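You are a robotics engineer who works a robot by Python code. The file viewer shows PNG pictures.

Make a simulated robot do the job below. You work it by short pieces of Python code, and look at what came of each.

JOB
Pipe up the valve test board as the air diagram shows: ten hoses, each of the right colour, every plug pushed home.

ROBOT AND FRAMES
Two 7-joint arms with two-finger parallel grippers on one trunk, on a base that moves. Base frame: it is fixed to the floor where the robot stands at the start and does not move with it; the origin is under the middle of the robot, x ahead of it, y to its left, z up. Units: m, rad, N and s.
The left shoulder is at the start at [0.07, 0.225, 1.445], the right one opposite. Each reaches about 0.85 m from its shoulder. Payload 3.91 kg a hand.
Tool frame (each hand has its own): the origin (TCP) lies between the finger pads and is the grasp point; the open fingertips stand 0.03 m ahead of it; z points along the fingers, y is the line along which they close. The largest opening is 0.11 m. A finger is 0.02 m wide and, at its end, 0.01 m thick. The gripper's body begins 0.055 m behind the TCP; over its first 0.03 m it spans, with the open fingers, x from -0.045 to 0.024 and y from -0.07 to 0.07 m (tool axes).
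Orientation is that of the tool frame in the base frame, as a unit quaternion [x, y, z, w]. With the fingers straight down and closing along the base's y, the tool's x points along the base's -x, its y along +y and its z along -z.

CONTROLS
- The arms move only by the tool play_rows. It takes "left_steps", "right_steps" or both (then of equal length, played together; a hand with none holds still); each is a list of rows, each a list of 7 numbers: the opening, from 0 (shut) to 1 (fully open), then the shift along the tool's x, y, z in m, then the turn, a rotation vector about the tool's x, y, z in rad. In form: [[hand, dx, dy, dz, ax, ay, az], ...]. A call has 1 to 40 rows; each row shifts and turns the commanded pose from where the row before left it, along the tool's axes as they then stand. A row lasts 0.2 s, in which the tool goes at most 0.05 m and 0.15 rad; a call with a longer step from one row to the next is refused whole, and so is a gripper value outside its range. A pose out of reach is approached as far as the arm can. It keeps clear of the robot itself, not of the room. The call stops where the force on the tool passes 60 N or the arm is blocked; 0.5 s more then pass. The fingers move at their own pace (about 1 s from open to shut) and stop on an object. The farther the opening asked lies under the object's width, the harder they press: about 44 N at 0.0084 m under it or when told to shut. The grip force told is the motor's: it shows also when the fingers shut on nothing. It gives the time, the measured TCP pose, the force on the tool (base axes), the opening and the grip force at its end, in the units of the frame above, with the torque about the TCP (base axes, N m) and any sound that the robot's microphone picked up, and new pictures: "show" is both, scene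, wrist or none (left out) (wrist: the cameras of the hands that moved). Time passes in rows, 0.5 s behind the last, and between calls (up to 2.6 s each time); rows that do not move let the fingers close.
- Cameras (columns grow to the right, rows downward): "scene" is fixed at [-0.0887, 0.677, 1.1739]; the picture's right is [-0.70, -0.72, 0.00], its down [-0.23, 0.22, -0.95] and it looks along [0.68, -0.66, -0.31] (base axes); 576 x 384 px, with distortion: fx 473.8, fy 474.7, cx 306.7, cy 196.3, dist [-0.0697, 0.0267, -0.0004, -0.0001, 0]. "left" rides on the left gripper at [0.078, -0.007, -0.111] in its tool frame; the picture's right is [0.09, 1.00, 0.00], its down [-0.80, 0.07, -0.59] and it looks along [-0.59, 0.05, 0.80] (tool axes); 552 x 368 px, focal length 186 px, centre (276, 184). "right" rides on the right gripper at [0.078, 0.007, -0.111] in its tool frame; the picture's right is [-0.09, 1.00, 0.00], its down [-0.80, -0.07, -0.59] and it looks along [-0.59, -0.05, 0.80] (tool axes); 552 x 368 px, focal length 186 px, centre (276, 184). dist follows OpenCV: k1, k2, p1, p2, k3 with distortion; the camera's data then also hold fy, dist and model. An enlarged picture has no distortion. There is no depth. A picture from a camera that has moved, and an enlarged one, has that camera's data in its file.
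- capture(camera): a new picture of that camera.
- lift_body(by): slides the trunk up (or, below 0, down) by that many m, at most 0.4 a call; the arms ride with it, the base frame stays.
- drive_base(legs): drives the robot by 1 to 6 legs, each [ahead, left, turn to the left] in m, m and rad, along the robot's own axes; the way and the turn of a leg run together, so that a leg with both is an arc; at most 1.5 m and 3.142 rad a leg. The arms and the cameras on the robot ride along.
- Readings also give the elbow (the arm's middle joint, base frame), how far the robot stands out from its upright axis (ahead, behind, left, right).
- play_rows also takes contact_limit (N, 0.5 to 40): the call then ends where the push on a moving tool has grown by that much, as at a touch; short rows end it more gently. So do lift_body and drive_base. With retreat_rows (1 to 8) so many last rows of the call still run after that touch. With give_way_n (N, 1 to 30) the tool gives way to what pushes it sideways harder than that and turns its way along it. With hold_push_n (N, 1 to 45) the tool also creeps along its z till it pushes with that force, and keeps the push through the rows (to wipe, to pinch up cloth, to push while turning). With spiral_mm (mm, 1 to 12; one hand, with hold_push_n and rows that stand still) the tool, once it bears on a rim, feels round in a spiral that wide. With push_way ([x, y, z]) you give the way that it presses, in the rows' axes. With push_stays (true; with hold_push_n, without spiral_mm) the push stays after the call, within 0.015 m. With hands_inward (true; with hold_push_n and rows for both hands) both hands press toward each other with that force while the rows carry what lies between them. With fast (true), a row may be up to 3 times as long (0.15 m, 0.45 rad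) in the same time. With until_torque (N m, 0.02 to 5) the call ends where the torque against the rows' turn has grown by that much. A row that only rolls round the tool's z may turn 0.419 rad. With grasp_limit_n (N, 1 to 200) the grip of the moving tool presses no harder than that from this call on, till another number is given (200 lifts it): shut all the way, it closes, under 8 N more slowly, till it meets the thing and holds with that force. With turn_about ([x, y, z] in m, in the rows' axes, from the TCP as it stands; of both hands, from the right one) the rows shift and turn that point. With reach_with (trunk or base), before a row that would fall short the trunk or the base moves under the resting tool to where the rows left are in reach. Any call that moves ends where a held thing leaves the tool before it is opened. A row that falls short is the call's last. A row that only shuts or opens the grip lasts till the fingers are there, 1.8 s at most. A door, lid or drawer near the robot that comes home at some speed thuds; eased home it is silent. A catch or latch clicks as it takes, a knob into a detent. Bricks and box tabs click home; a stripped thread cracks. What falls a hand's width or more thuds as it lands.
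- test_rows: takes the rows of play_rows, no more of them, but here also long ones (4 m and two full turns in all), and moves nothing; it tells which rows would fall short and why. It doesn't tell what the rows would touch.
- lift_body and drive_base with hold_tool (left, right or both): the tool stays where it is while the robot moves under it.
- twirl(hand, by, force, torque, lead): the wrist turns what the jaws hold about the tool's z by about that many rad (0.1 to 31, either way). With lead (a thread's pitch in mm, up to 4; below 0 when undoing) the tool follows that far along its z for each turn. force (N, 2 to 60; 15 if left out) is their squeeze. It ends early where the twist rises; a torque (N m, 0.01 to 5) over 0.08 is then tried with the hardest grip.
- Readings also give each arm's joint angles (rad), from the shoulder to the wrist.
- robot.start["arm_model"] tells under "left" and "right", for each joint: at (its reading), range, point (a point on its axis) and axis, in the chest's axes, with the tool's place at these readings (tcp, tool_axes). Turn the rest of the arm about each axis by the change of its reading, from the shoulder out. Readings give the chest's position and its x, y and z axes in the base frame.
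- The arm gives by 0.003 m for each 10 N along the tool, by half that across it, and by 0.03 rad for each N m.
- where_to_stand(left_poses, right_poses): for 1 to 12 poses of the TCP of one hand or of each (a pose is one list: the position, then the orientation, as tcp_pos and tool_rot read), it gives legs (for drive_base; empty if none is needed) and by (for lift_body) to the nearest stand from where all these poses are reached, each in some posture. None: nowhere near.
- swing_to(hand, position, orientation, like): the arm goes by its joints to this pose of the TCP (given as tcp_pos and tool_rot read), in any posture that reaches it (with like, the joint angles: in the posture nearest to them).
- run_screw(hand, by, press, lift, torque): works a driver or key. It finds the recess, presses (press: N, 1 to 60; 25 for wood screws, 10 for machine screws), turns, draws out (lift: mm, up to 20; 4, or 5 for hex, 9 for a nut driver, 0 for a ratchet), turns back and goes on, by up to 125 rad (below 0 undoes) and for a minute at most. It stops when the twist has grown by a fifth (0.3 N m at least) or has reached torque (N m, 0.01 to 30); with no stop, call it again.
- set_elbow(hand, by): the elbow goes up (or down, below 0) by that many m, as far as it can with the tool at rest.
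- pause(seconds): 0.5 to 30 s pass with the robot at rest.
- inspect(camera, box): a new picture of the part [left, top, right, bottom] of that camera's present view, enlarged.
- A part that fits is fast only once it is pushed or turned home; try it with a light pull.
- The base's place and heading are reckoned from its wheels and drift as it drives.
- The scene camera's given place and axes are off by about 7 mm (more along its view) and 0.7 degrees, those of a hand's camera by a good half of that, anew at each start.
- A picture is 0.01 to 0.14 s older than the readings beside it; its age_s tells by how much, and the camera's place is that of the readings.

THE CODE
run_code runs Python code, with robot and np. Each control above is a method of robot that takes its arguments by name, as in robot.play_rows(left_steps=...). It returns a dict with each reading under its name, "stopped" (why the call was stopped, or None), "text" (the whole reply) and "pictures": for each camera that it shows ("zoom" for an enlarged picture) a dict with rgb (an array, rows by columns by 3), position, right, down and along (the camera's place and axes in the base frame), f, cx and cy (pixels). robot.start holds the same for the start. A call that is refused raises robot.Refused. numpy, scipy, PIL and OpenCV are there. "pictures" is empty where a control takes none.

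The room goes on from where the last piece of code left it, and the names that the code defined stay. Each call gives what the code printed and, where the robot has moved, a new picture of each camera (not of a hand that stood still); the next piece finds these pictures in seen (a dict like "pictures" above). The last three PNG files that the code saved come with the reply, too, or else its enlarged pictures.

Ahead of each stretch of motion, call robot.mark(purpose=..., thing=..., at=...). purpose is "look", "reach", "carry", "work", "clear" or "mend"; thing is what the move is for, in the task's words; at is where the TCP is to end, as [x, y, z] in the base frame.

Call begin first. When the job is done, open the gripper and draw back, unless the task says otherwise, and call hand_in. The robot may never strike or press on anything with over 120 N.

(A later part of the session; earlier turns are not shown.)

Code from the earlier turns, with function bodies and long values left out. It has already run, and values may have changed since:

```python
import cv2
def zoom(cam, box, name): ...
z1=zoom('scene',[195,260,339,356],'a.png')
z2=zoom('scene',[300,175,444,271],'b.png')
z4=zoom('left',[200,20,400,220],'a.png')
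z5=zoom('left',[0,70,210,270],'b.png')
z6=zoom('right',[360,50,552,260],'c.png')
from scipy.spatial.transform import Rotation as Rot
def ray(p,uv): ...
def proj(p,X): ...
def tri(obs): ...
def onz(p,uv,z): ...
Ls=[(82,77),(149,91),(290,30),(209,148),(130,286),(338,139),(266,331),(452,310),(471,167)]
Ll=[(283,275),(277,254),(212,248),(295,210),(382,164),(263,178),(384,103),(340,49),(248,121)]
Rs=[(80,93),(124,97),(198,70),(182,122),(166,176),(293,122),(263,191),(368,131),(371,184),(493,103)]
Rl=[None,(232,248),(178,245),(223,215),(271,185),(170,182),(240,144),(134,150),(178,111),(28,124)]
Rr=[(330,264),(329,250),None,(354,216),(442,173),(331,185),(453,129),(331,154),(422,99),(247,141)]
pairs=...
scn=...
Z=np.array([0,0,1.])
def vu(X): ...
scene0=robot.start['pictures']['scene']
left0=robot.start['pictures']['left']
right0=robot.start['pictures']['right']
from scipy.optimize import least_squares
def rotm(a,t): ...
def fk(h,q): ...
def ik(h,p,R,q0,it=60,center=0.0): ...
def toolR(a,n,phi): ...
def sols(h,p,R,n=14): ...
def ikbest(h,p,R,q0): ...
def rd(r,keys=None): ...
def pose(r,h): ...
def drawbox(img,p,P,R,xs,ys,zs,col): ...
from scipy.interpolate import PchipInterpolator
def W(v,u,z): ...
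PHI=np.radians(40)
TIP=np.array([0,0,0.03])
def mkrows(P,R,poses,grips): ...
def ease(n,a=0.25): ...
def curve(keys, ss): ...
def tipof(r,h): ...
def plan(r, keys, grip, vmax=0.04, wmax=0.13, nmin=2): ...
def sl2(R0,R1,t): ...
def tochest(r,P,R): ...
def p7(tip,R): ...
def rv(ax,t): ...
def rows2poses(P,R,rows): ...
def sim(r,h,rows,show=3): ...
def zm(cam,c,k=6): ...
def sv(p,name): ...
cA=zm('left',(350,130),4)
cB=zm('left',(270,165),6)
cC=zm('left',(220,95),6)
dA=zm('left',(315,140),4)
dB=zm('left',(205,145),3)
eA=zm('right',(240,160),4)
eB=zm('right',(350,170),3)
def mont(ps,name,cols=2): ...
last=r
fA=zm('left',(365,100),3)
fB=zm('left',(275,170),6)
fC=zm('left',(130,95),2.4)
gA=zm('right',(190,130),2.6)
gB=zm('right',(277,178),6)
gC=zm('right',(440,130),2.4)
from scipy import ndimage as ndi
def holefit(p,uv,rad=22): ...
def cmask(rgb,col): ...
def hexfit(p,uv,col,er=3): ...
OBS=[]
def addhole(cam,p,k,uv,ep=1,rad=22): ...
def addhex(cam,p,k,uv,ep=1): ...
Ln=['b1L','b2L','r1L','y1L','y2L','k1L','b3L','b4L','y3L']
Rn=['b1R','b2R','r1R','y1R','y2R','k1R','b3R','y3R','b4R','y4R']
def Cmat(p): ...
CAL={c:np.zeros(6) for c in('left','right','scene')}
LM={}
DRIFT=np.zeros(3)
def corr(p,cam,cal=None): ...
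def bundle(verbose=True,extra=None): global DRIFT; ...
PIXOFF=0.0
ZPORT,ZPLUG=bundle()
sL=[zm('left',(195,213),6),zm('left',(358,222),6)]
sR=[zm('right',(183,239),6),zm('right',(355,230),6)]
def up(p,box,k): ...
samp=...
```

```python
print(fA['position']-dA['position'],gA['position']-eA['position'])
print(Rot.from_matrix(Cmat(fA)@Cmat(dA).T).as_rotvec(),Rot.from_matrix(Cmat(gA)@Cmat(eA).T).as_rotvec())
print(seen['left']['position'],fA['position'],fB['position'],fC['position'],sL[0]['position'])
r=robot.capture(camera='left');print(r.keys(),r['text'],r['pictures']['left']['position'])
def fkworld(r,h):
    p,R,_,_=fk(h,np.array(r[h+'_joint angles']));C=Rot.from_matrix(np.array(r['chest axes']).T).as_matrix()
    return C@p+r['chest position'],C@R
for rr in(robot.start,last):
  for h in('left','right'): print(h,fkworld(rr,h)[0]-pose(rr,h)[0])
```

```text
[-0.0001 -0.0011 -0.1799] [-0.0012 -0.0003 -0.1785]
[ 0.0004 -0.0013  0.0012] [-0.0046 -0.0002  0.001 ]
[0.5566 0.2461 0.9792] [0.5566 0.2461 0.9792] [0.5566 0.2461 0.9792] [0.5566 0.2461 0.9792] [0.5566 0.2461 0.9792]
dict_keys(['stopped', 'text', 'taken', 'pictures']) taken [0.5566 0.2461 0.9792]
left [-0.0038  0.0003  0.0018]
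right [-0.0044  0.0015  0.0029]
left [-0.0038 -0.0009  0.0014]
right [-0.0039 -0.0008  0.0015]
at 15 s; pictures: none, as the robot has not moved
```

```python
MP={'left':np.array([0.078,-0.0069,-0.1115]),'right':np.array([0.078,0.0069,-0.1115])}
def mkM(s):
    r_=np.array([s*0.0882,0.9961,0]);a=np.array([-0.592,s*0.0524,0.8042]);return Rot.from_matrix(np.stack([r_,np.cross(a,r_),a],1)).as_matrix()
MR={'left':mkM(1),'right':mkM(-1)}
VIEWS={}
def vkey(cam,p): return (cam,)+tuple(np.round(p['position'],4))
def regview(cam,p,P=None,R=None,ep=1):
    k=vkey(cam,p)
    if k in VIEWS: return k
    if cam=='scene': VIEWS[k]=dict(cam=cam,P=np.array(p['position']),R=Cmat(p),ep=1,d=np.zeros(6));return k
    Rc=Cmat(p)@MR[cam].T;Pc=p['position']-Rc@MP[cam]
    Rm=Rot.from_matrix([Rc,R]).mean().as_matrix()
    VIEWS[k]=dict(cam=cam,P=(P+p['position']-Rm@MP[cam])/2,R=Rm,ep=ep,d=np.zeros(6));return k
for h in samp:
    for i,(p,P,q) in enumerate(samp[h]): regview(h,p,np.array(P),Rot.from_quat(q).as_matrix(),0 if i==0 else 1)
regview('scene',scene0)
MP['scene']=np.zeros(3);MR['scene']=np.eye(3)
def cdir(p,uv):
    d=np.array([(uv[0]+.5-p['cx'])/p['f'],(uv[1]+.5-p['cy'])/p.get('fy',p['f']),1]);return d/np.linalg.norm(d)
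# hand-fixed features: cam, dir, name, side, half opening, sigma
HF=[]
for h,s,l in [('left',sL,[(115,174),(419,192),(145,180),(419,198)]),('right',sR,[(133,192),(420,174),(119,187),(433,169)])]:
    for i,uv in enumerate(l):
        q=holefit(s[i//2],uv,20);q=q if q is not None else np.array(uv)
        HF.append((h,cdir(s[i//2],q),['s1','s2','s2','s1'][i],[-1,-1,1,1][i],0,0.0008))
for h,p,op,l,sg in [('left',fB,0.0237,[(192,54),(367,68),(67,148),(486,179)],0.0012),('right',gB,0.0241,[(160,59),(340,44),(33,179),(468,147)],0.0012),
  ('left',left0,0.11,[(209.9,143.9),(337.6,154.1),(180.06,159.3),(365.3,172.9)],0.003),('right',right0,0.11,[(208.6,160.6),(338.7,150.1),(179.8,180.8),(369.1,167.3)],0.003)]:
    for i,uv in enumerate(l): HF.append((h,cdir(p,uv),'pad' if i<2 else 'step',[-1,1][i%2],op/2,sg))
HN=['s1','s2','pad','step'];HP={'s1':np.array([0.024,0.043,-0.062]),'s2':np.array([0.024,0.023,-0.062]),'pad':np.array([0.009,0.0005,0.029]),'step':np.array([0.01,0.015,0.0])}
HP0={k:v.copy() for k,v in HP.items()};HS={'s1':[0.001,0.01,0.01],'s2':[0.001,0.01,0.01],'pad':[0.0007,0.0007,0.0007],'step':[0.001,0.01,0.01]}
from scipy.sparse import lil_matrix
def bundle(verbose=True):
    global DRIFT,ZPORT,ZPLUG
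    names=sorted({o[2] for o in OBS});idx={n:i for i,n in enumerate(names)}
    vk=sorted({vkey(o[0],o[1]) for o in OBS});vi={k:i for i,k in enumerate(vk)}
    cams=['left','right','scene']
    ci=np.array([cams.index(o[0]) for o in OBS]);li=np.array([idx[o[2]] for o in OBS]);wi=np.array([vi[vkey(o[0],o[1])] for o in OBS])
    VP=np.array([VIEWS[k]['P'] for k in vk]);VR=np.array([VIEWS[k]['R'] for k in vk]);vs=np.array([1e-3 if k[0]=='scene' else 1 for k in vk])
    ds=np.array([cdir(o[1],o[3]) for o in OBS]);sg=np.array([o[4] for o in OBS]);ep=np.array([o[5] for o in OBS])
    isport=np.array([n in scn for n in names]);isplug=np.array([n[0].islower() for n in names])
    mp=np.array([MP[c] for c in cams]);mr=np.array([MR[c] for c in cams])
    hc=np.array([cams.index(f[0]) for f in HF]);hd=np.array([f[1] for f in HF]);hn=np.array([HN.index(f[2]) for f in HF]);hs=np.array([f[3] for f in HF]);ho=np.array([f[4] for f in HF]);hg=np.array([f[5] for f in HF])
    nL,nV=len(names),len(vk)
    x0=np.r_[CAL['left'],CAL['right'],CAL['scene'],DRIFT,ZPORT,ZPLUG,np.array([HP[n] for n in HN]).ravel(),np.array([LM[n] for n in names]).ravel(),np.array([VIEWS[k]['d'] for k in vk]).ravel()]
    def parts(x):
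        cal=x[:18].reshape(3,6);dr=x[18:21];H=x[23:35].reshape(4,3);L=x[35:35+3*nL].reshape(-1,3);D=x[35+3*nL:].reshape(-1,6);X=L[li].copy()
        X[ep==0]=X[ep==0]@rv(Z,dr[2]).T+[dr[0],dr[1],0]
        Rv=Rot.from_rotvec(D[:,3:]).as_matrix()@VR;Pv=VP+D[:,:3]
        Xt=np.einsum('nij,ni->nj',Rv[wi],X-Pv[wi])
        cR=mr@Rot.from_rotvec(cal[:,3:]).as_matrix();cP=mp+np.einsum('nij,nj->ni',mr,cal[:,:3])
        Xc=np.einsum('nij,ni->nj',cR[ci],Xt-cP[ci]);dist=np.linalg.norm(Xc,axis=1)
        Xh=H[hn].copy();Xh[:,1]=hs*(Xh[:,1]+ho);Xh=np.einsum('nij,ni->nj',cR[hc],Xh-cP[hc]);eh=Xh/np.linalg.norm(Xh,axis=1)[:,None]-hd
        return (Xc/dist[:,None]-ds),dist,cal,dr,L,D,H,eh
    h0=np.array([HP0[n] for n in HN]);hsg=np.array([HS[n] for n in HN])
    def res(x):
        e,dist,cal,dr,L,D,H,eh=parts(x)
        pr=np.r_[(cal[:2,:3]/0.003).ravel(),(cal[:2,3:]/0.005).ravel(),cal[2,:3]/0.008,cal[2,3:]/0.01,dr/[0.005,0.005,0.01]]
        return np.r_[(e/sg[:,None]).ravel(),(eh/hg[:,None]).ravel(),pr,(L[isport,2]-x[21])/0.00005,(L[isplug,2]-x[22])/0.0002,((H-h0)/hsg).ravel(),(D/np.array([.0006]*3+[.0012]*3)/vs[:,None]).ravel()]
    s=least_squares(res,x0,loss='soft_l1',f_scale=2,x_scale=0.001,max_nfev=40)
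    e,dist,cal,DRIFT,L,D,H,eh=parts(s.x)
    for i,c in enumerate(cams): CAL[c]=cal[i].copy()
    for n,i in idx.items(): LM[n]=L[i].copy()
    for k,i in vi.items(): VIEWS[k]['d']=D[i].copy()
    for i,n in enumerate(HN): HP[n]=H[i].copy()
    ZPORT,ZPLUG=s.x[21:23]
    if verbose:
        sd=np.sqrt(np.diag(np.linalg.inv(s.jac.T@s.jac)))
        for i,c in enumerate(cams): print(c,(cal[i]*1000).round(1),'+-',(sd[6*i:6*i+6]*1000).round(1))
        print('drift',DRIFT,'zport,zplug',s.x[21:23],sd[21:23],'cost',round(s.cost,1),len(OBS))
        er=np.linalg.norm(e,axis=1)*dist*1000
        print('rms mm',np.sqrt((er**2).mean()).round(2),[(OBS[i][0],OBS[i][2],float(er[i].round(1))) for i in np.argsort(-er)[:6]])
        print('hand feat mrad',(np.linalg.norm(eh,axis=1)*1000).round(1),HP)
bundle()
def toolpose(k):
    v=VIEWS[k];return v['P']+v['d'][:3],Rot.from_rotvec(v['d'][3:]).as_matrix()@v['R']
def mount(cam): return MP[cam]+MR[cam]@CAL[cam][:3],MR[cam]@Rot.from_rotvec(CAL[cam][3:]).as_matrix()
def cp(cam,p):
    P,R=toolpose(vkey(cam,p));mp,mr=mount(cam);q=dict(p);q['position']=P+R@mp;q['right'],q['down'],q['along']=(R@mr).T;q['cx']=p['cx']-.5;q['cy']=p['cy']-.5;return q
for n in('b1L','b1R','b2L','b2R','1A','PUOUT','AIR','GAUGE'): print(n,vu(LM[n]))
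for h,p in(('left',fB),('right',gB)):
    P,R=toolpose(vkey(h,p));print(h,vu(P+R@TIP),VIEWS[vkey(h,p)]['d'])
```

```text
left [ 1.   1.5 -7.8 -0.1  0.9  2.5] +- [0.2 0.6 0.9 1.7 1.2 0.8]
right [ 1.3 -4.5 -4.7  0.1  3.1 -1. ] +- [0.2 0.6 0.9 1.7 1.4 0.9]
scene [-6.4  2.1 16.4  7.3 11.  10.1] +- [1.6 1.8 2.  1.4 1.5 2. ]
drift [-0.0036 -0.001   0.0047] zport,zplug [0.8246 0.7868] [0.0012 0.0012] cost 45.2 110
rms mm 0.43 [('scene', 'b2R', 1.8), ('scene', 'b1R', 1.2), ('scene', 'b4R', 1.0), ('scene', 'r1L', 0.9), ('scene', 'r1R', 0.9), ('left', 'y1L', 0.9)]
hand feat mrad [0.2 0.1 0.1 0.2 0.1 0.1 0.1 0.1 0.6 1.1 0.7 1.2 0.8 1.2 0.6 1.1 1.9 3.1 2.6 2.2 3.1 0.9 2.1 3.5] {'s1': array([ 0.0236,  0.0453, -0.0637]), 's2': array([ 0.0237,  0.0248, -0.0638]), 'pad': array([0.0099, 0.0008, 0.0294]), 'step': array([0.0096, 0.0144, 0.0012])}
b1L [0.6109 0.0475 0.7868]
b1R [ 0.606  -0.4332  0.7869]
b2L [0.578  0.0464 0.7868]
b2R [ 0.5763 -0.434   0.7869]
1A [ 0.7337 -0.1222  0.8246]
PUOUT [ 0.7349 -0.0043  0.8246]
AIR [0.7364 0.1528 0.8246]
GAUGE [ 0.7293 -0.5117  0.8246]
left [0.6149 0.052  0.8213] [-0.0002  0.0007  0.0003  0.     -0.0004 -0.0005]
right [ 0.6131 -0.4334  0.8232] [ 0.0001  0.0001  0.0004  0.0005 -0.0007 -0.0004]
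at 15 s; pictures: none, as the robot has not moved
```

```python
A=np.radians(21.4);U=np.array([-np.sin(A),np.cos(A),0]);V=np.array([np.cos(A),np.sin(A),0])
RpL=toolR(U,Z,PHI);RpR=toolR(-U,Z,PHI);RP={'left':RpL,'right':RpR}
EST={'left':toolpose(vkey('left',fB)),'right':toolpose(vkey('right',gB))}
def seq(h,tips,Rs,g):
    P,R=EST[h];gs=g if hasattr(g,'__len__') else [g]*len(tips)
    if not isinstance(Rs,list): Rs=[Rs]*len(tips)
    return mkrows(P,R,[(t-R_@TIP,R_) for t,R_ in zip(tips,Rs)],gs)
def short(r):
    print('t',r['t'],'stopped:',r['stopped'])
    for h in('left','right'):
        print(' ',h,vu(tipof(r,h)[0]),'F',vu(np.array(r[h+'_wrist_force'])).round(1),'T',vu(np.array(r[h+'_ft_torque'])).round(2),'op',r[h+'_opening'],r[h+'_grip_force'],r[h+'_joint angles'])
    for k in r:
        if not(k in('t','stopped','text','pictures','stands out','chest axes','robot x, y, heading','chest position','trunk travel left (down, up)') or k.startswith('left_') or k.startswith('right_') or 'joints allow' in k): print(' ',k,':',r[k])
OPEN=0.020/0.11
rows={}
for h,n in(('left','b1L'),('right','b1R')):
    t0_=EST[h][0]+EST[h][1]@TIP;c=LM[n].copy();tips=[]
    hs=[0.030,0.025,0.020,0.015,0.010,0.006,0.0035]+list(np.arange(0.0025,-0.0041,-0.0005))
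    for i,dz in enumerate(hs):
        w=min(1,(i+1)/3);p=t0_*(1-w)+c*w;p[2]=c[2]+dz;tips.append(p)
    rows[h+'_steps']=seq(h,tips,RP[h],OPEN)
print(robot.test_rows(**rows)['text'])
robot.mark(purpose='reach',thing='both plugs of the first blue hose',at=(LM['b1L']-RpL@TIP).tolist())
r=robot.play_rows(**rows,contact_limit=3);last=r;short(r)
```

```text
every row is in reach
t 18.5 stopped: stopped in row 16 (left hand): the force on the tool changed by as much as was asked; the commanded pose now lies on the row's line, as far along as the tool got
  left [0.611  0.054  0.7866] F [-0.3  0.4  0.6] T [-0.    0.02 -0.02] op 0.0194 0.1 [0.77, 0.098, -0.812, 0.766, -0.182, -1.682, -0.895]
  right [ 0.6097 -0.4268  0.7865] F [ 0.   0.9 -0.2] T [0.01 0.02 0.  ] op 0.02 0.1 [0.773, 0.143, -0.757, 0.777, -0.419, -1.663, -0.719]
  stopped in row 16 (left hand) : the force on the tool changed by as much as was asked; the commanded pose now lies on the row's line, as far along as the tool got
at 18 s; pictures: scene, right, left
```

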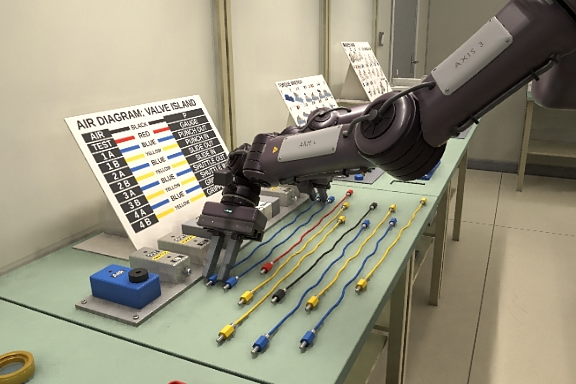

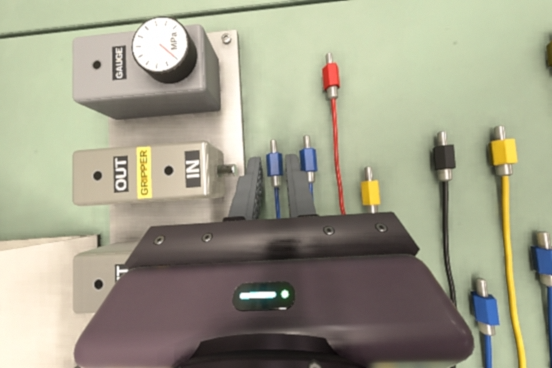

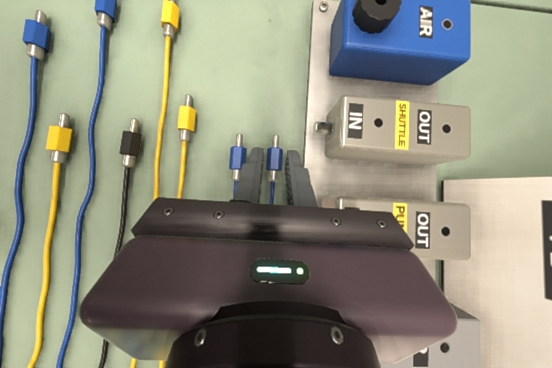

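```python
def look(h):
    p=robot.capture(camera=h)['pictures'][h];regview(h,p,*pose(last,h));return p
def inimg(uv,m=6): return m<uv[0]<552-m and m<uv[1]<368-m
def collect(h,p0,names,k=5,show=None):
    got=[];todo=list(names);c0=cp(h,p0);crops=[]
    todo=[n for n in todo if (LM[n]-c0['position'])@c0['along']>0.03 and inimg(proj(c0,LM[n])[0])]
    while todo:
        p=zm(h,proj(c0,LM[todo[0]])[0],k);c=cp(h,p);first=todo[0]
        for n in list(todo):
            uv=proj(c,LM[n])[0]
            if n==first or inimg(uv,35):
                todo.remove(n);rr=0.0033*p['f']/((LM[n]-c['position'])@c['along'])
                q=holefit(p,uv,int(rr*2.2+6))
                ok=q is not None and np.linalg.norm(q-uv)<rr*0.8
                im=p['rgb'].copy()
                if q is not None: cv2.drawMarker(im,tuple(np.round(q).astype(int)),(0,255,0) if ok else (255,0,0),cv2.MARKER_CROSS,7)
                im=cv2.getRectSubPix(im,(90,90),(float(uv[0]),float(uv[1])));im=cv2.resize(im,None,fx=1.5,fy=1.5);cv2.putText(im,n,(2,12),0,0.45,(255,0,255));crops.append(im)
                if ok: got.append((h,p,n,q,0.0006,1))
    if show and crops: mont(crops,show,min(8,len(crops)))
    return got,crops
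pl,pr=look('left'),look('right')
g1,c1=collect('left',pl,['AIR','SHOUT','SHIN']);g2,c2=collect('right',pr,['GAUGE','GROUT','GRIN','SLOUT'])
OBS+=g1+g2;mont(c1+c2,'b.png',7)
hB=zm('left',(275,165),6);iB=zm('right',(275,170),6);sB=zm('scene',(220,270),6)
mont([hB,iB,sB],'a.png')
bundle()
```

```text
left [ 1.1  1.7 -7.8 -0.1  0.5  2.6] +- [0.1 0.5 0.9 1.5 1.1 0.8]
right [ 1.3 -4.3 -4.8  0.3  3.8 -1.1] +- [0.2 0.5 0.9 1.6 1.3 0.9]
scene [-6.9  1.9 17.3  7.5 11.6 10.4] +- [1.5 1.8 1.8 1.4 1.4 2. ]
drift [-0.0037 -0.0011  0.0045] zport,zplug [0.8252 0.7874] [0.0011 0.0011] cost 46.9 117
rms mm 0.42 [('scene', 'b2R', 1.9), ('scene', 'b1R', 1.3), ('scene', 'r1R', 1.0), ('scene', 'b4R', 1.0), ('left', 'y1L', 0.9), ('scene', 'r1L', 0.9)]
hand feat mrad [0.3 0.1 0.2 0.3 0.1 0.1 0.1 0.2 0.6 1.1 0.8 1.2 0.8 1.2 0.6 1.1 1.8 3.1 2.5 2.3 3.2 0.9 2.2 3.5] {'s1': array([ 0.0237,  0.0452, -0.0639]), 's2': array([ 0.0238,  0.0248, -0.064 ]), 'pad': array([0.0097, 0.0008, 0.0294]), 'step': array([0.0095, 0.0144, 0.0011])}
at 18 s; pictures: b.png, a.png
```

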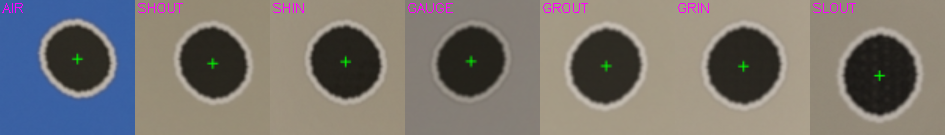

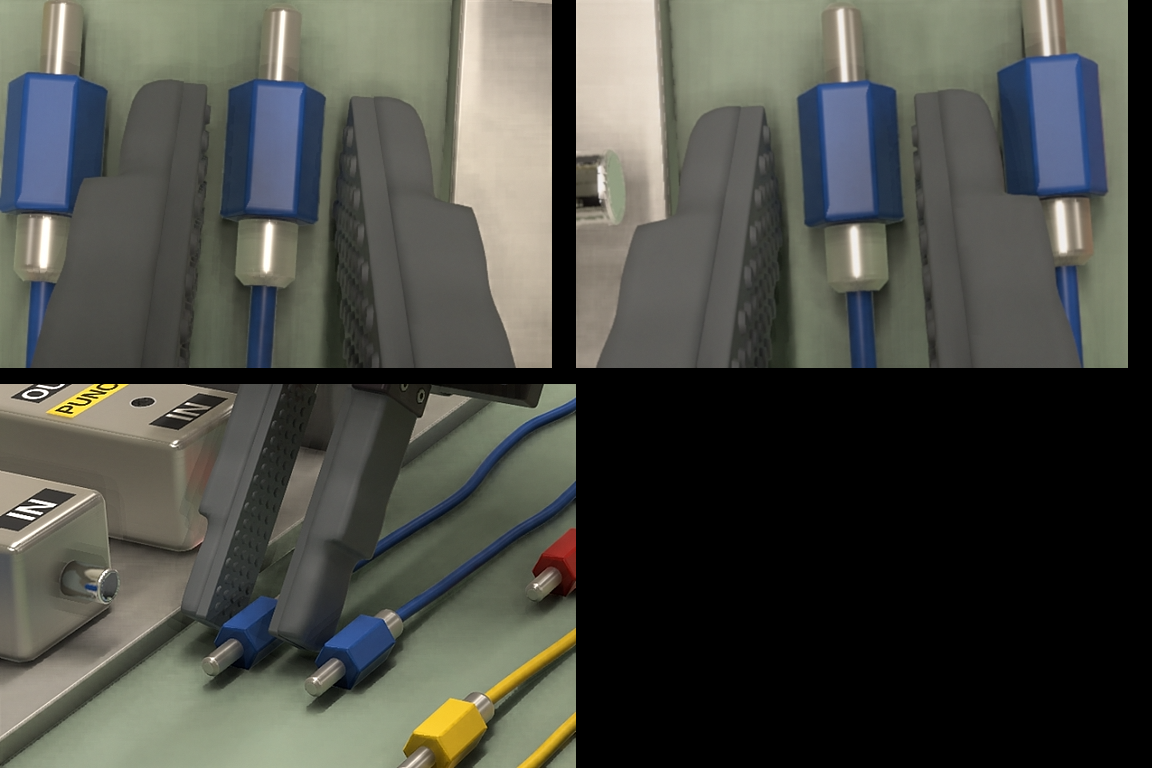

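```python
for h,p,uv in(('left',hB,(274,150)),('right',iB,(274,155))):
    q,hull=hexfit(p,uv,'b');c=cp(h,p);X=onz(c,q,ZPLUG);P,R=toolpose(vkey(h,p));T=P+R@TIP
    print(h,vu(X),'tip',vu(T),'diff',vu(X-T))
c=cp('left',hB)
for nm,uv in dict(tip=(283,8),fl=(228,88),fr=(325,96),bl=(221,214),br=(318,221),col=(266,287),sl=(262,40),sr=(301,42),cl=(238,240),cr=(296,243),hl=(250,320),hr=(275,321)).items(): print(nm,vu(onz(c,uv,ZPLUG)))
for n in scn: print(n,vu(LM[n]))
```

```text
left [0.6103 0.0539 0.7874] tip [0.6104 0.0543 0.7869] diff [-0.0001 -0.0004  0.0004]
right [ 0.6097 -0.4268  0.7874] tip [ 0.6104 -0.4261  0.7872] diff [-0.0007 -0.0006  0.0001]
tip [0.6105 0.0757 0.7874]
fl [0.603  0.0629 0.7874]
fr [0.6176 0.0628 0.7874]
bl [0.6032 0.0438 0.7874]
br [0.6177 0.0438 0.7874]
col [0.6106 0.0334 0.7874]
sl [0.6076 0.0706 0.7874]
sr [0.6135 0.0707 0.7874]
cl [0.606  0.0401 0.7874]
cr [0.6147 0.0403 0.7874]
hl [0.6086 0.0284 0.7874]
hr [0.6123 0.0284 0.7874]
AIR [0.7345 0.1602 0.8252]
SHOUT [0.7343 0.0782 0.8252]
SHIN [0.6825 0.0784 0.8252]
PUOUT [0.7345 0.0033 0.8252]
PUIN [0.6827 0.0037 0.8252]
P [ 0.7345 -0.0756  0.8252]
1A [ 0.7345 -0.1145  0.8252]
1B [ 0.6827 -0.1141  0.8252]
2A [ 0.7346 -0.1525  0.8252]
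2B [ 0.6827 -0.1521  0.8252]
3A [ 0.7347 -0.1907  0.8252]
3B [ 0.683  -0.1907  0.8252]
4A [ 0.7346 -0.2286  0.8252]
4B [ 0.6829 -0.2287  0.8252]
TEST [ 0.7346 -0.2676  0.8252]
SLOUT [ 0.7342 -0.3462  0.8252]
SLIN [ 0.6829 -0.3465  0.8252]
GROUT [ 0.7342 -0.4214  0.8252]
GRIN [ 0.6821 -0.4214  0.8252]
GAUGE [ 0.7342 -0.5036  0.8252]
at 18 s; pictures: none, as the robot has not moved
```

```python
z6_=[0.0]*6
r=robot.play_rows(left_steps=[[0.0]+z6_],right_steps=[[0.0]+z6_]);last=r;short(r)
pl,pr=look('left'),look('right')
hB2=zm('left',(275,165),6);iB2=zm('right',(275,170),6);sB=zm('scene',(220,270),6)
mont([hB2,iB2,sB],'a.png')
```

```text
t 19.2 stopped: None
  left [0.6105 0.0538 0.7866] F [-0.1 -1.4  0. ] T [ 0.02  0.01 -0.02] op 0.0134 44.1 [0.766, 0.098, -0.812, 0.771, -0.182, -1.684, -0.894]
  right [ 0.6098 -0.4284  0.7866] F [-0.7  1.8  0.8] T [ 0.01 -0.03  0.  ] op 0.0133 44.2 [0.771, 0.145, -0.756, 0.778, -0.421, -1.663, -0.719]
at 19 s; pictures: scene, right, left, a.png
```

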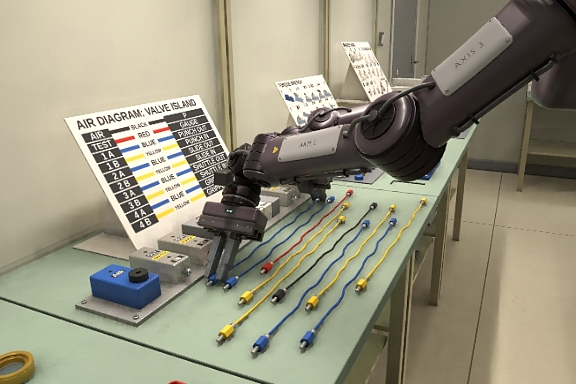

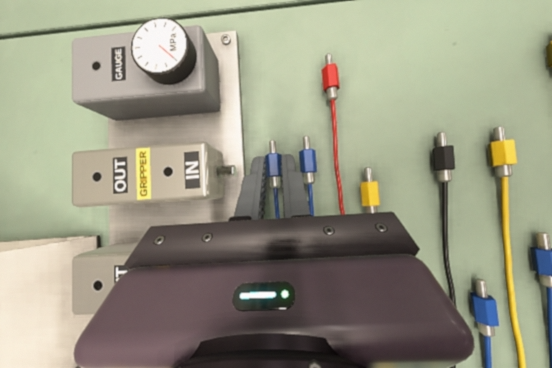

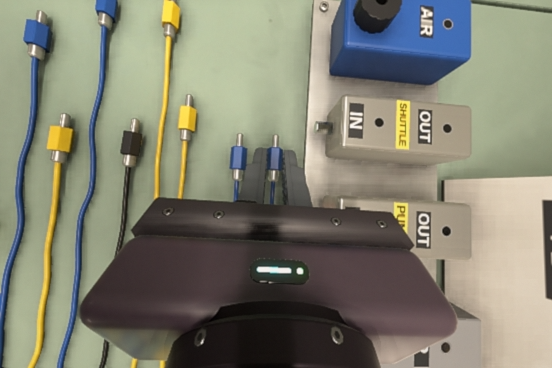

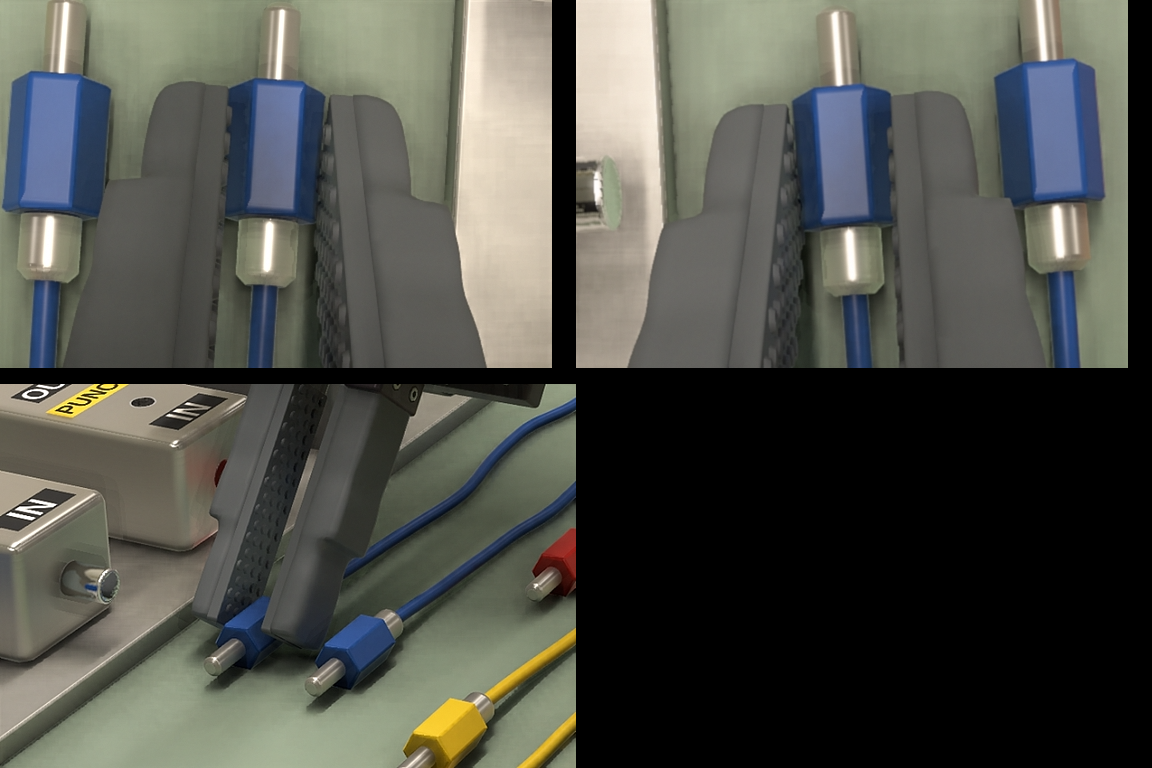

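```python
EST={h:toolpose(vkey(h,p)) for h,p in(('left',pl),('right',pr))}
AT=np.array([np.cos(PHI),0,np.sin(PHI)]);NT=np.array([np.sin(PHI),0,-np.cos(PHI)])  # plug axis, and its 'up', in tool axes
def Rins(psi):  # hand leans to the robot, swung to the left by psi (deg)
    t=np.radians(psi);return toolR(-Z,-V*np.cos(t)+U*np.sin(t),PHI)
def plan(keys,grip,vmax=0.04,wmax=0.13,nmin=2,ret=False):
    for n in range(nmin,41):
        ss=ease(n);out={};PS={}
        for h in keys:
            P,R=EST[h];ps=curve([(0,P+R@TIP,R)]+keys[h],ss);PS[h]=ps
            g=grip[h];out[h+'_steps']=mkrows(P,R,ps,[g(s) if callable(g) else g for s in ss])
        if all(np.linalg.norm(np.array(x)[:,1:4],axis=1).max()<=vmax and np.linalg.norm(np.array(x)[:,4:],axis=1).max()<=wmax for x in out.values()): return (out,PS) if ret else out
    raise Exception('too long')
import itertools
def boxpts(xs,ys,zs,n=4): return np.array(list(itertools.product(np.linspace(*xs,n),np.linspace(*ys,n+2),np.linspace(*zs,n))))
BODY=np.vstack([boxpts((-.024,.024),(-.06,.06),(-.105,-.055)),boxpts((-.045,-.024),(-.035,.035),(-.105,-.06),2),boxpts((.065,.105),(-.022,.022),(-.14,-.10),2),boxpts((-.04,.04),(-.04,.04),(-.15,-.105),3),boxpts((-.05,.05),(-.05,.05),(-.24,-.15),3)])
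def hmap(X):
    v,u=X@V,X@U;h=np.full(len(X),ZPLUG-0.006)
    h[(v>0.645)&(v<0.78)&(u<0.2)&(u>-0.54)]=ZPORT
    h[(abs(v-0.682)<0.02)&((abs(u-0.16)<0.02)|(abs(u+0.504)<0.02))]=ZPORT+0.016
    c=(v>0.775)&(u<0.08)&(u>-0.39);h[c]=np.minimum(1.06,0.785+(v[c]-0.775)*2.6)
    return h
from scipy.spatial import cKDTree
def check(PS):
    for h,ps in PS.items():
        print(h,'body clear mm',[int(1000*((P+BODY@R.T)[:,2]-hmap(P+BODY@R.T)).min()) for P,R in ps])
    if len(PS)==2: print('hands apart mm',[int(1000*cKDTree(a[0]+BODY@a[1].T).query(b[0]+BODY@b[1].T)[0].min()) for a,b in zip(PS['left'],PS['right'])])
def carrykeys(h,port,psi,hover=0.012,ztop=0.905):
    P,R=EST[h];t0_=P+R@TIP;R1=Rins(psi);t1=LM[port]+Z*(0.0225+hover)
    a,b=vu(t0_),vu(t1);ks=[]
    for s,fv,fu,z,fr in[(0.15,0.0,0.08,a[2]+0.04,0.04),(0.45,0.30,0.50,ztop-0.01,0.48),(0.75,0.80,0.90,ztop,0.90),(0.9,0.99,1.0,b[2]+0.02,1.0),(1,1,1,b[2],1)]:
        ks.append((s,W(a[0]+(b[0]-a[0])*fv,a[1]+(b[1]-a[1])*fu,z),sl2(R,R1,fr)))
    return ks
rows,PS=plan({'left':carrykeys('left','2A',12),'right':carrykeys('right','SLOUT',0)},{'left':0,'right':0},ret=True)
print(len(rows['left_steps']));check(PS);print(robot.test_rows(**rows)['text'])
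sim(last,'left',rows['left_steps'],4);sim(last,'right',rows['right_steps'],4);
```

```text
30
left body clear mm [4, 8, 14, 22, 31, 41, 57, 77, 97, 117, 128, 143, 150, 156, 160, 158, 158, 154, 143, 137, 130, 121, 109, 97, 89, 83, 79, 75, 72, 70]
right body clear mm [4, 18, 24, 22, 31, 42, 57, 77, 97, 117, 128, 142, 150, 154, 159, 162, 156, 156, 150, 144, 138, 125, 109, 97, 89, 83, 79, 75, 72, 70]
hands apart mm [58, 58, 58, 56, 54, 51, 54, 65, 74, 82, 90, 97, 106, 115, 123, 128, 133, 133, 127, 117, 109, 100, 91, 86, 86, 85, 85, 85, 85, 86]
every row is in reach
   1 [ 0.78  0.08 -0.81  0.74 -0.18 -1.67 -0.9 ] 0.0
   5 [ 0.76  0.11 -0.76  0.86 -0.18 -1.75 -0.89] 0.0
   9 [ 0.68  0.11 -0.57  1.11 -0.1  -1.79 -0.82] 0.0
   13 [ 0.61  0.03 -0.42  1.27  0.05 -1.69 -0.69] 0.0
   17 [ 0.53 -0.08 -0.32  1.33  0.19 -1.42 -0.54] 0.0
   21 [ 0.44 -0.22 -0.23  1.32  0.27 -1.04 -0.38] 0.0
   25 [ 0.44 -0.3  -0.16  1.16  0.24 -0.75 -0.28] 0.0
   29 [ 0.44 -0.3  -0.14  1.11  0.22 -0.7  -0.27] 0.0
   30 [ 0.45 -0.3  -0.14  1.1   0.22 -0.69 -0.27] 0.0
   1 [ 0.78  0.14 -0.75  0.76 -0.42 -1.66 -0.73] 0.0
   5 [ 0.75  0.16 -0.67  0.89 -0.44 -1.73 -0.71] 0.0
   9 [ 0.65  0.18 -0.45  1.15 -0.38 -1.77 -0.63] 0.0
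   13 [ 0.55  0.13 -0.26  1.35 -0.24 -1.67 -0.49] 0.0
   17 [ 0.46  0.08 -0.17  1.44 -0.09 -1.42 -0.31] 0.0
   21 [ 0.38  0.   -0.13  1.45  0.08 -1.08 -0.12] 0.0
   25 [ 0.37 -0.05 -0.11  1.32  0.15 -0.82 -0.03] 0.0
   29 [ 0.37 -0.06 -0.11  1.28  0.14 -0.78 -0.03] 0.0
   30 [ 0.37 -0.06 -0.11  1.27  0.14 -0.77 -0.03] 0.0
at 19 s; pictures: scene
```

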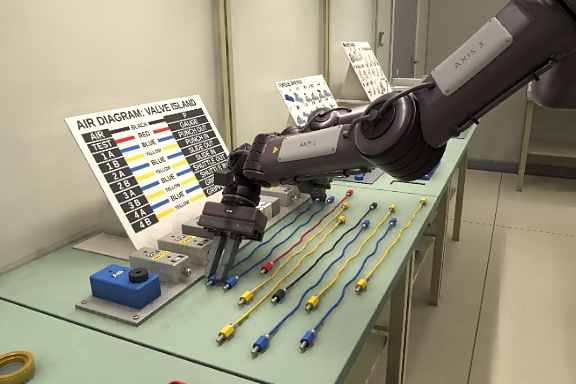

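```python
robot.mark(purpose='carry',thing='blue hose to 2A and SLIDE OUT',at=PS['left'][-1][0].tolist())
ROWS=rows
r=robot.play_rows(left_steps=ROWS['left_steps'][:19],right_steps=ROWS['right_steps'][:19]);last=r;short(r)
pl,pr=look('left'),look('right')
mont([zm('left',(275,165),6),zm('right',(275,170),6),zm('scene',(250,160),2.5)],'a.png')
```

```text
t 23.6 stopped: None
  left [ 0.692  -0.1128  0.9043] F [-0.  -0.6 -0.1] T [-0.01 -0.02  0.01] op 0.0134 44.4 [0.469, -0.134, -0.297, 1.363, 0.229, -1.251, -0.438]
  right [ 0.692  -0.3624  0.9037] F [-0.5  0.1  0.3] T [ 0.   -0.02  0.03] op 0.0133 43.6 [0.412, 0.051, -0.157, 1.473, -0.003, -1.271, -0.208]
at 24 s; pictures: scene, right, left, a.png
```

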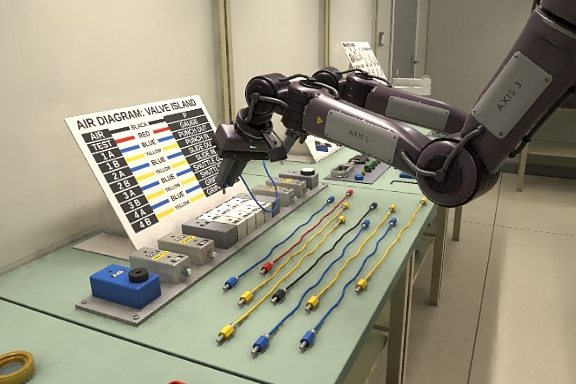

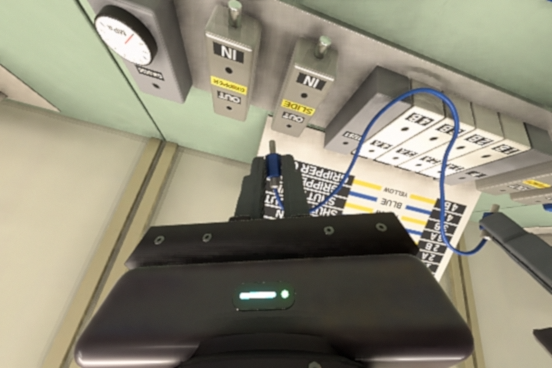

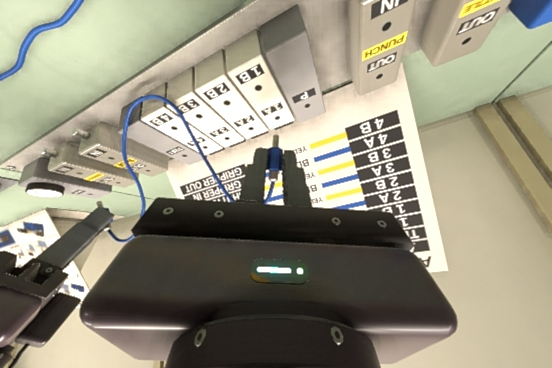

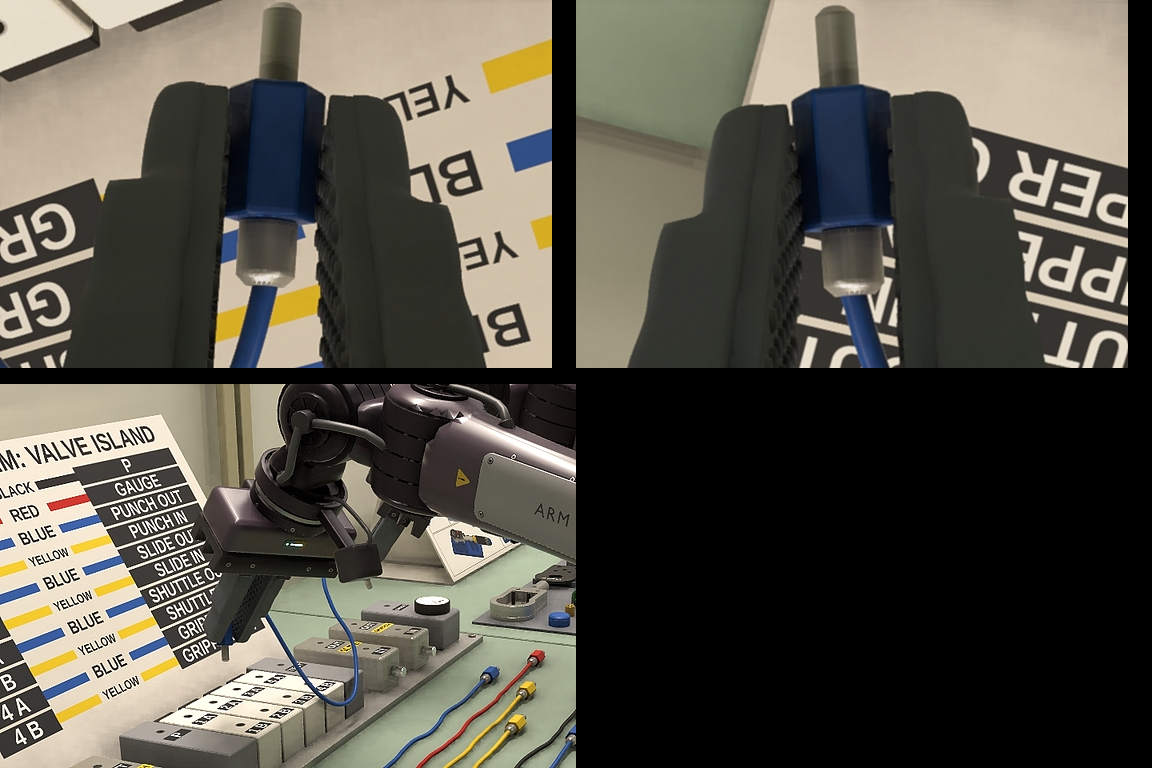

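```python
g1,c1=collect('left',pl,['P','1A','1B','2A','2B','3A','3B','4B','PUOUT','PUIN','SHOUT','SHIN'],4);g2,c2=collect('right',pr,['GAUGE','GROUT','GRIN','SLOUT','SLIN','TEST','4A','4B','3A','3B','2B'],4)
mont(c1+c2,'b.png',8)
hl=zm('left',(165,165),2.2);hr=zm('right',(400,165),2);hs_=zm('scene',(255,190),5)
mont([hl,hr,hs_],'a.png')
```

```text
at 24 s; pictures: b.png, a.png
```

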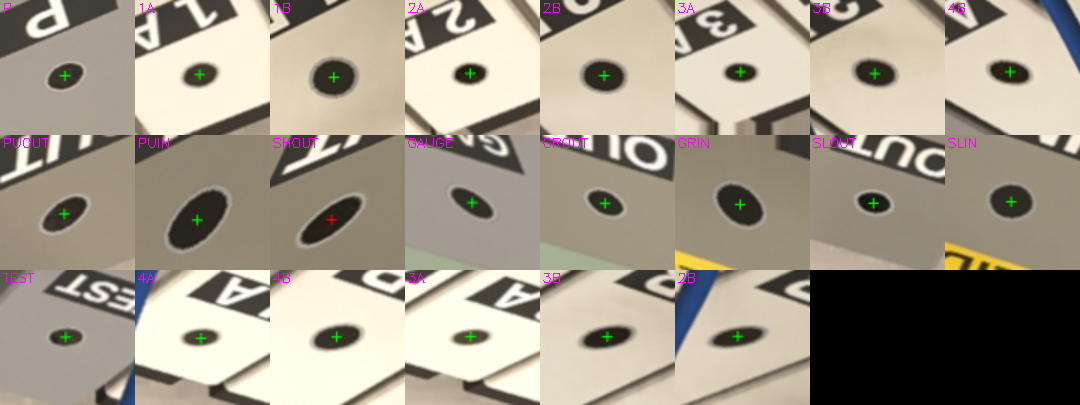

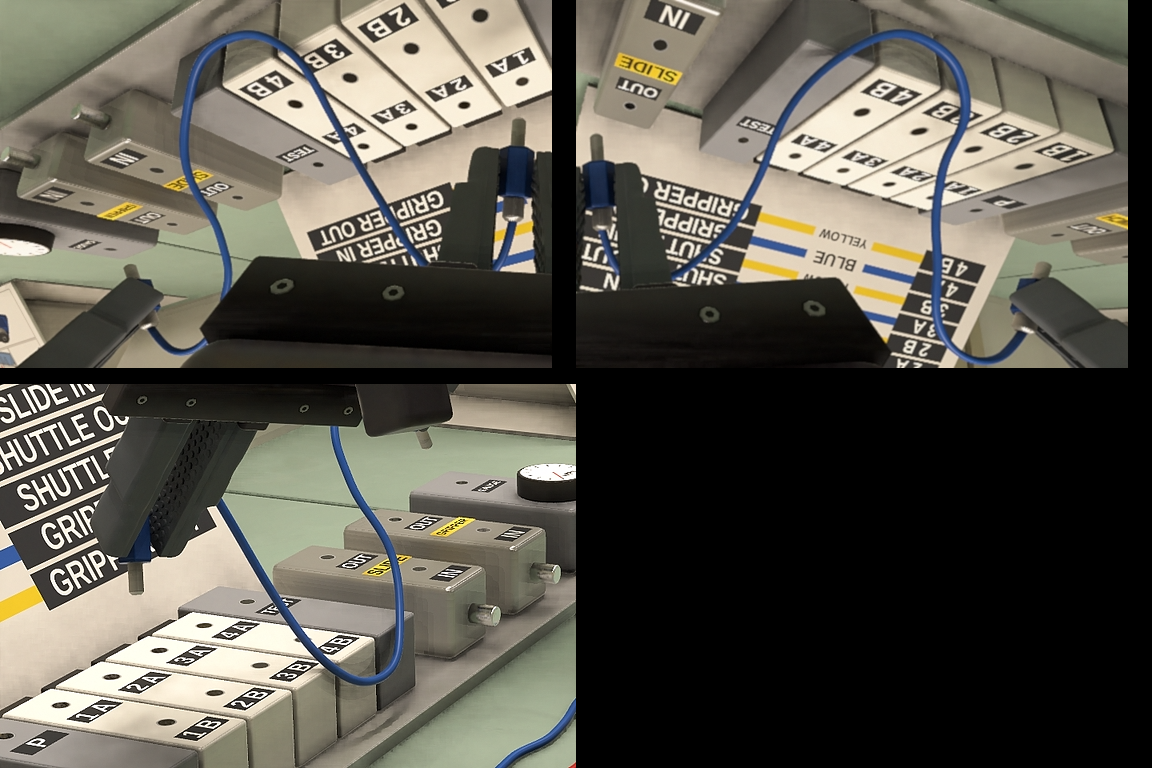

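```python
OBS+=g1+g2;bundle()
for n in scn: print(n,vu(LM[n]),end='; ')
print()
ptsL=[(420,264),(385,205),(350,145),(315,80),(280,45),(243,36),(205,60),(186,130),(195,195),(222,250),(226,295)]
ptsR=[(675,278),(720,245),(760,190),(785,115),(830,65),(895,35),(940,52),(965,115),(942,170),(936,240),(940,310),(965,355),(995,360),(1020,340)]
ptsR=[(a-576,b) for a,b in ptsR]
ptsS=[(220,502),(250,555),(280,612),(315,658),(345,677),(370,681),(394,668),(400,620),(392,550),(370,515),(345,475),(335,430)];ptsS=[(a,b-384) for a,b in ptsS]
def dens(p):
    p=np.array(p,float);s=np.r_[0,np.cumsum(np.linalg.norm(np.diff(p,axis=0),axis=1))];return PchipInterpolator(s,p)(np.arange(0,s[-1],1.0))
cl,cr,cs=cp('left',hl),cp('right',hr),cp('scene',hs_)
TR,TS=cKDTree(dens(ptsR)),cKDTree(dens(ptsS))
for uv in ptsL:
    o,d=ray(cl,uv);X=o+np.arange(0.08,0.4,0.0005)[:,None]*d
    e=TR.query(proj(cr,X))[0]+TS.query(proj(cs,X))[0]*0.6;i=e.argmin();print(vu(X[i]),e[i].round(1))
print(tri([(cp('scene',scene0),(252,196)),(cp('right',hr),(205,123))]))
```

```text
left [ 1.   1.5 -8.2 -0.6  0.9  2.4] +- [0.1 0.4 0.5 1.4 1.1 0.8]
right [ 1.2 -4.5 -5.1 -0.5  3.9 -1. ] +- [0.1 0.4 0.5 1.3 1.  0.8]
scene [-6.7  1.8 17.   8.  11.6 11.8] +- [1.4 1.5 1.7 1.2 1.3 1.8]
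drift [-0.0038 -0.0011  0.0048] zport,zplug [0.826  0.7878] [0.0006 0.0007] cost 51.4 138
rms mm 0.43 [('scene', 'b2R', 2.2), ('scene', 'b1R', 1.6), ('scene', 'r1R', 1.3), ('scene', 'b4R', 1.1), ('scene', 'y3R', 1.0), ('scene', 'y1R', 0.9)]
hand feat mrad [0.2 0.  0.1 0.2 0.2 0.1 0.1 0.2 0.7 1.1 0.8 1.2 0.6 1.1 0.4 1.2 1.8 2.8 2.5 2.1 3.1 1.  2.2 3.6] {'s1': array([ 0.0238,  0.0453, -0.064 ]), 's2': array([ 0.0239,  0.0248, -0.0641]), 'pad': array([0.0099, 0.0008, 0.0293]), 'step': array([0.0097, 0.0145, 0.001 ])}
AIR [0.7344 0.16   0.826 ]; SHOUT [0.7342 0.0782 0.826 ]; SHIN [0.6824 0.0783 0.826 ]; PUOUT [0.735  0.0029 0.826 ]; PUIN [0.6831 0.0031 0.826 ]; P [ 0.7347 -0.076   0.826 ]; 1A [ 0.7346 -0.1149  0.826 ]; 1B [ 0.6827 -0.1148  0.826 ]; 2A [ 0.7344 -0.1529  0.826 ]; 2B [ 0.6826 -0.1528  0.826 ]; 3A [ 0.7343 -0.1909  0.826 ]; 3B [ 0.6825 -0.1908  0.826 ]; 4A [ 0.7343 -0.2288  0.826 ]; 4B [ 0.6824 -0.2287  0.826 ]; TEST [ 0.7342 -0.2678  0.826 ]; SLOUT [ 0.734  -0.3466  0.826 ]; SLIN [ 0.6822 -0.3466  0.826 ]; GROUT [ 0.734  -0.4215  0.826 ]; GRIN [ 0.682  -0.4215  0.826 ]; GAUGE [ 0.7338 -0.5035  0.826 ]; 
[ 0.6795 -0.154   0.9361] 38.6
[ 0.691  -0.1786  0.8992] 2.2
[ 0.6793 -0.1879  0.8693] 0.9
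[ 0.6627 -0.1925  0.8412] 2.8
[ 0.6524 -0.2032  0.8235] 2.1
[ 0.6465 -0.2205  0.814 ] 1.0
[ 0.6471 -0.248   0.8142] 2.3
[ 0.6584 -0.2765  0.8373] 1.1
[ 0.6728 -0.2875  0.8659] 2.3
[ 0.6893 -0.2868  0.8934] 2.9
[ 0.7005 -0.2971  0.9148] 12.1
(array([0.7555, 0.0187, 0.8277]), [0.0022, 0.0022])
at 24 s; pictures: none, as the robot has not moved
```

```python
def upd(hs=('left','right')):
    out={}
    for h in hs:
        p=look(h);EST[h]=toolpose(vkey(h,p));out[h]=p
    return out
upd()
def at(h): return vu(EST[h][0]+EST[h][1]@TIP)
keys={}
for h,port,psi in(('left','2A',12),('right','SLOUT',0)):
    a=at(h);b=vu(LM[port]);R1=rv(U,np.radians(5))@Rins(psi)
    keys[h]=[(0.4,W(a[0]+0.015,a[1]*0.7+b[1]*0.3,0.955),sl2(EST[h][1],R1,0.5)),(1,W(0.785,b[1],0.965),R1)]
rows,PS=plan(keys,{'left':0,'right':0},vmax=0.025,ret=True)
print(len(rows['left_steps']));check(PS);t=robot.test_rows(**rows)['text'];print(t)
if t.startswith('every'):
    r=robot.play_rows(**rows);last=r;short(r);upd()
    mont([zm('left',(200,150),2),zm('right',(370,150),2),zm('scene',(235,180),4)],'a.png')
```

```text
8
left body clear mm [155, 172, 181, 182, 181, 182, 182, 180]
right body clear mm [157, 178, 188, 185, 178, 180, 182, 182]
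hands apart mm [125, 122, 117, 113, 106, 97, 89, 86]
every row is in reach
t 26.3 stopped: None
  left [ 0.7868 -0.1512  0.9656] F [ 0.3 -0.1 -0.3] T [0.01 0.01 0.  ] op 0.0134 43.7 [0.73, -0.232, -0.199, 1.04, 0.141, -0.998, -0.066]
  right [ 0.7867 -0.3459  0.9656] F [-0.   0.5 -0.7] T [0.   0.01 0.01] op 0.0133 44.3 [0.658, -0.054, -0.117, 1.197, 0.147, -1.065, -0.019]
at 26 s; pictures: scene, right, left, a.png
```

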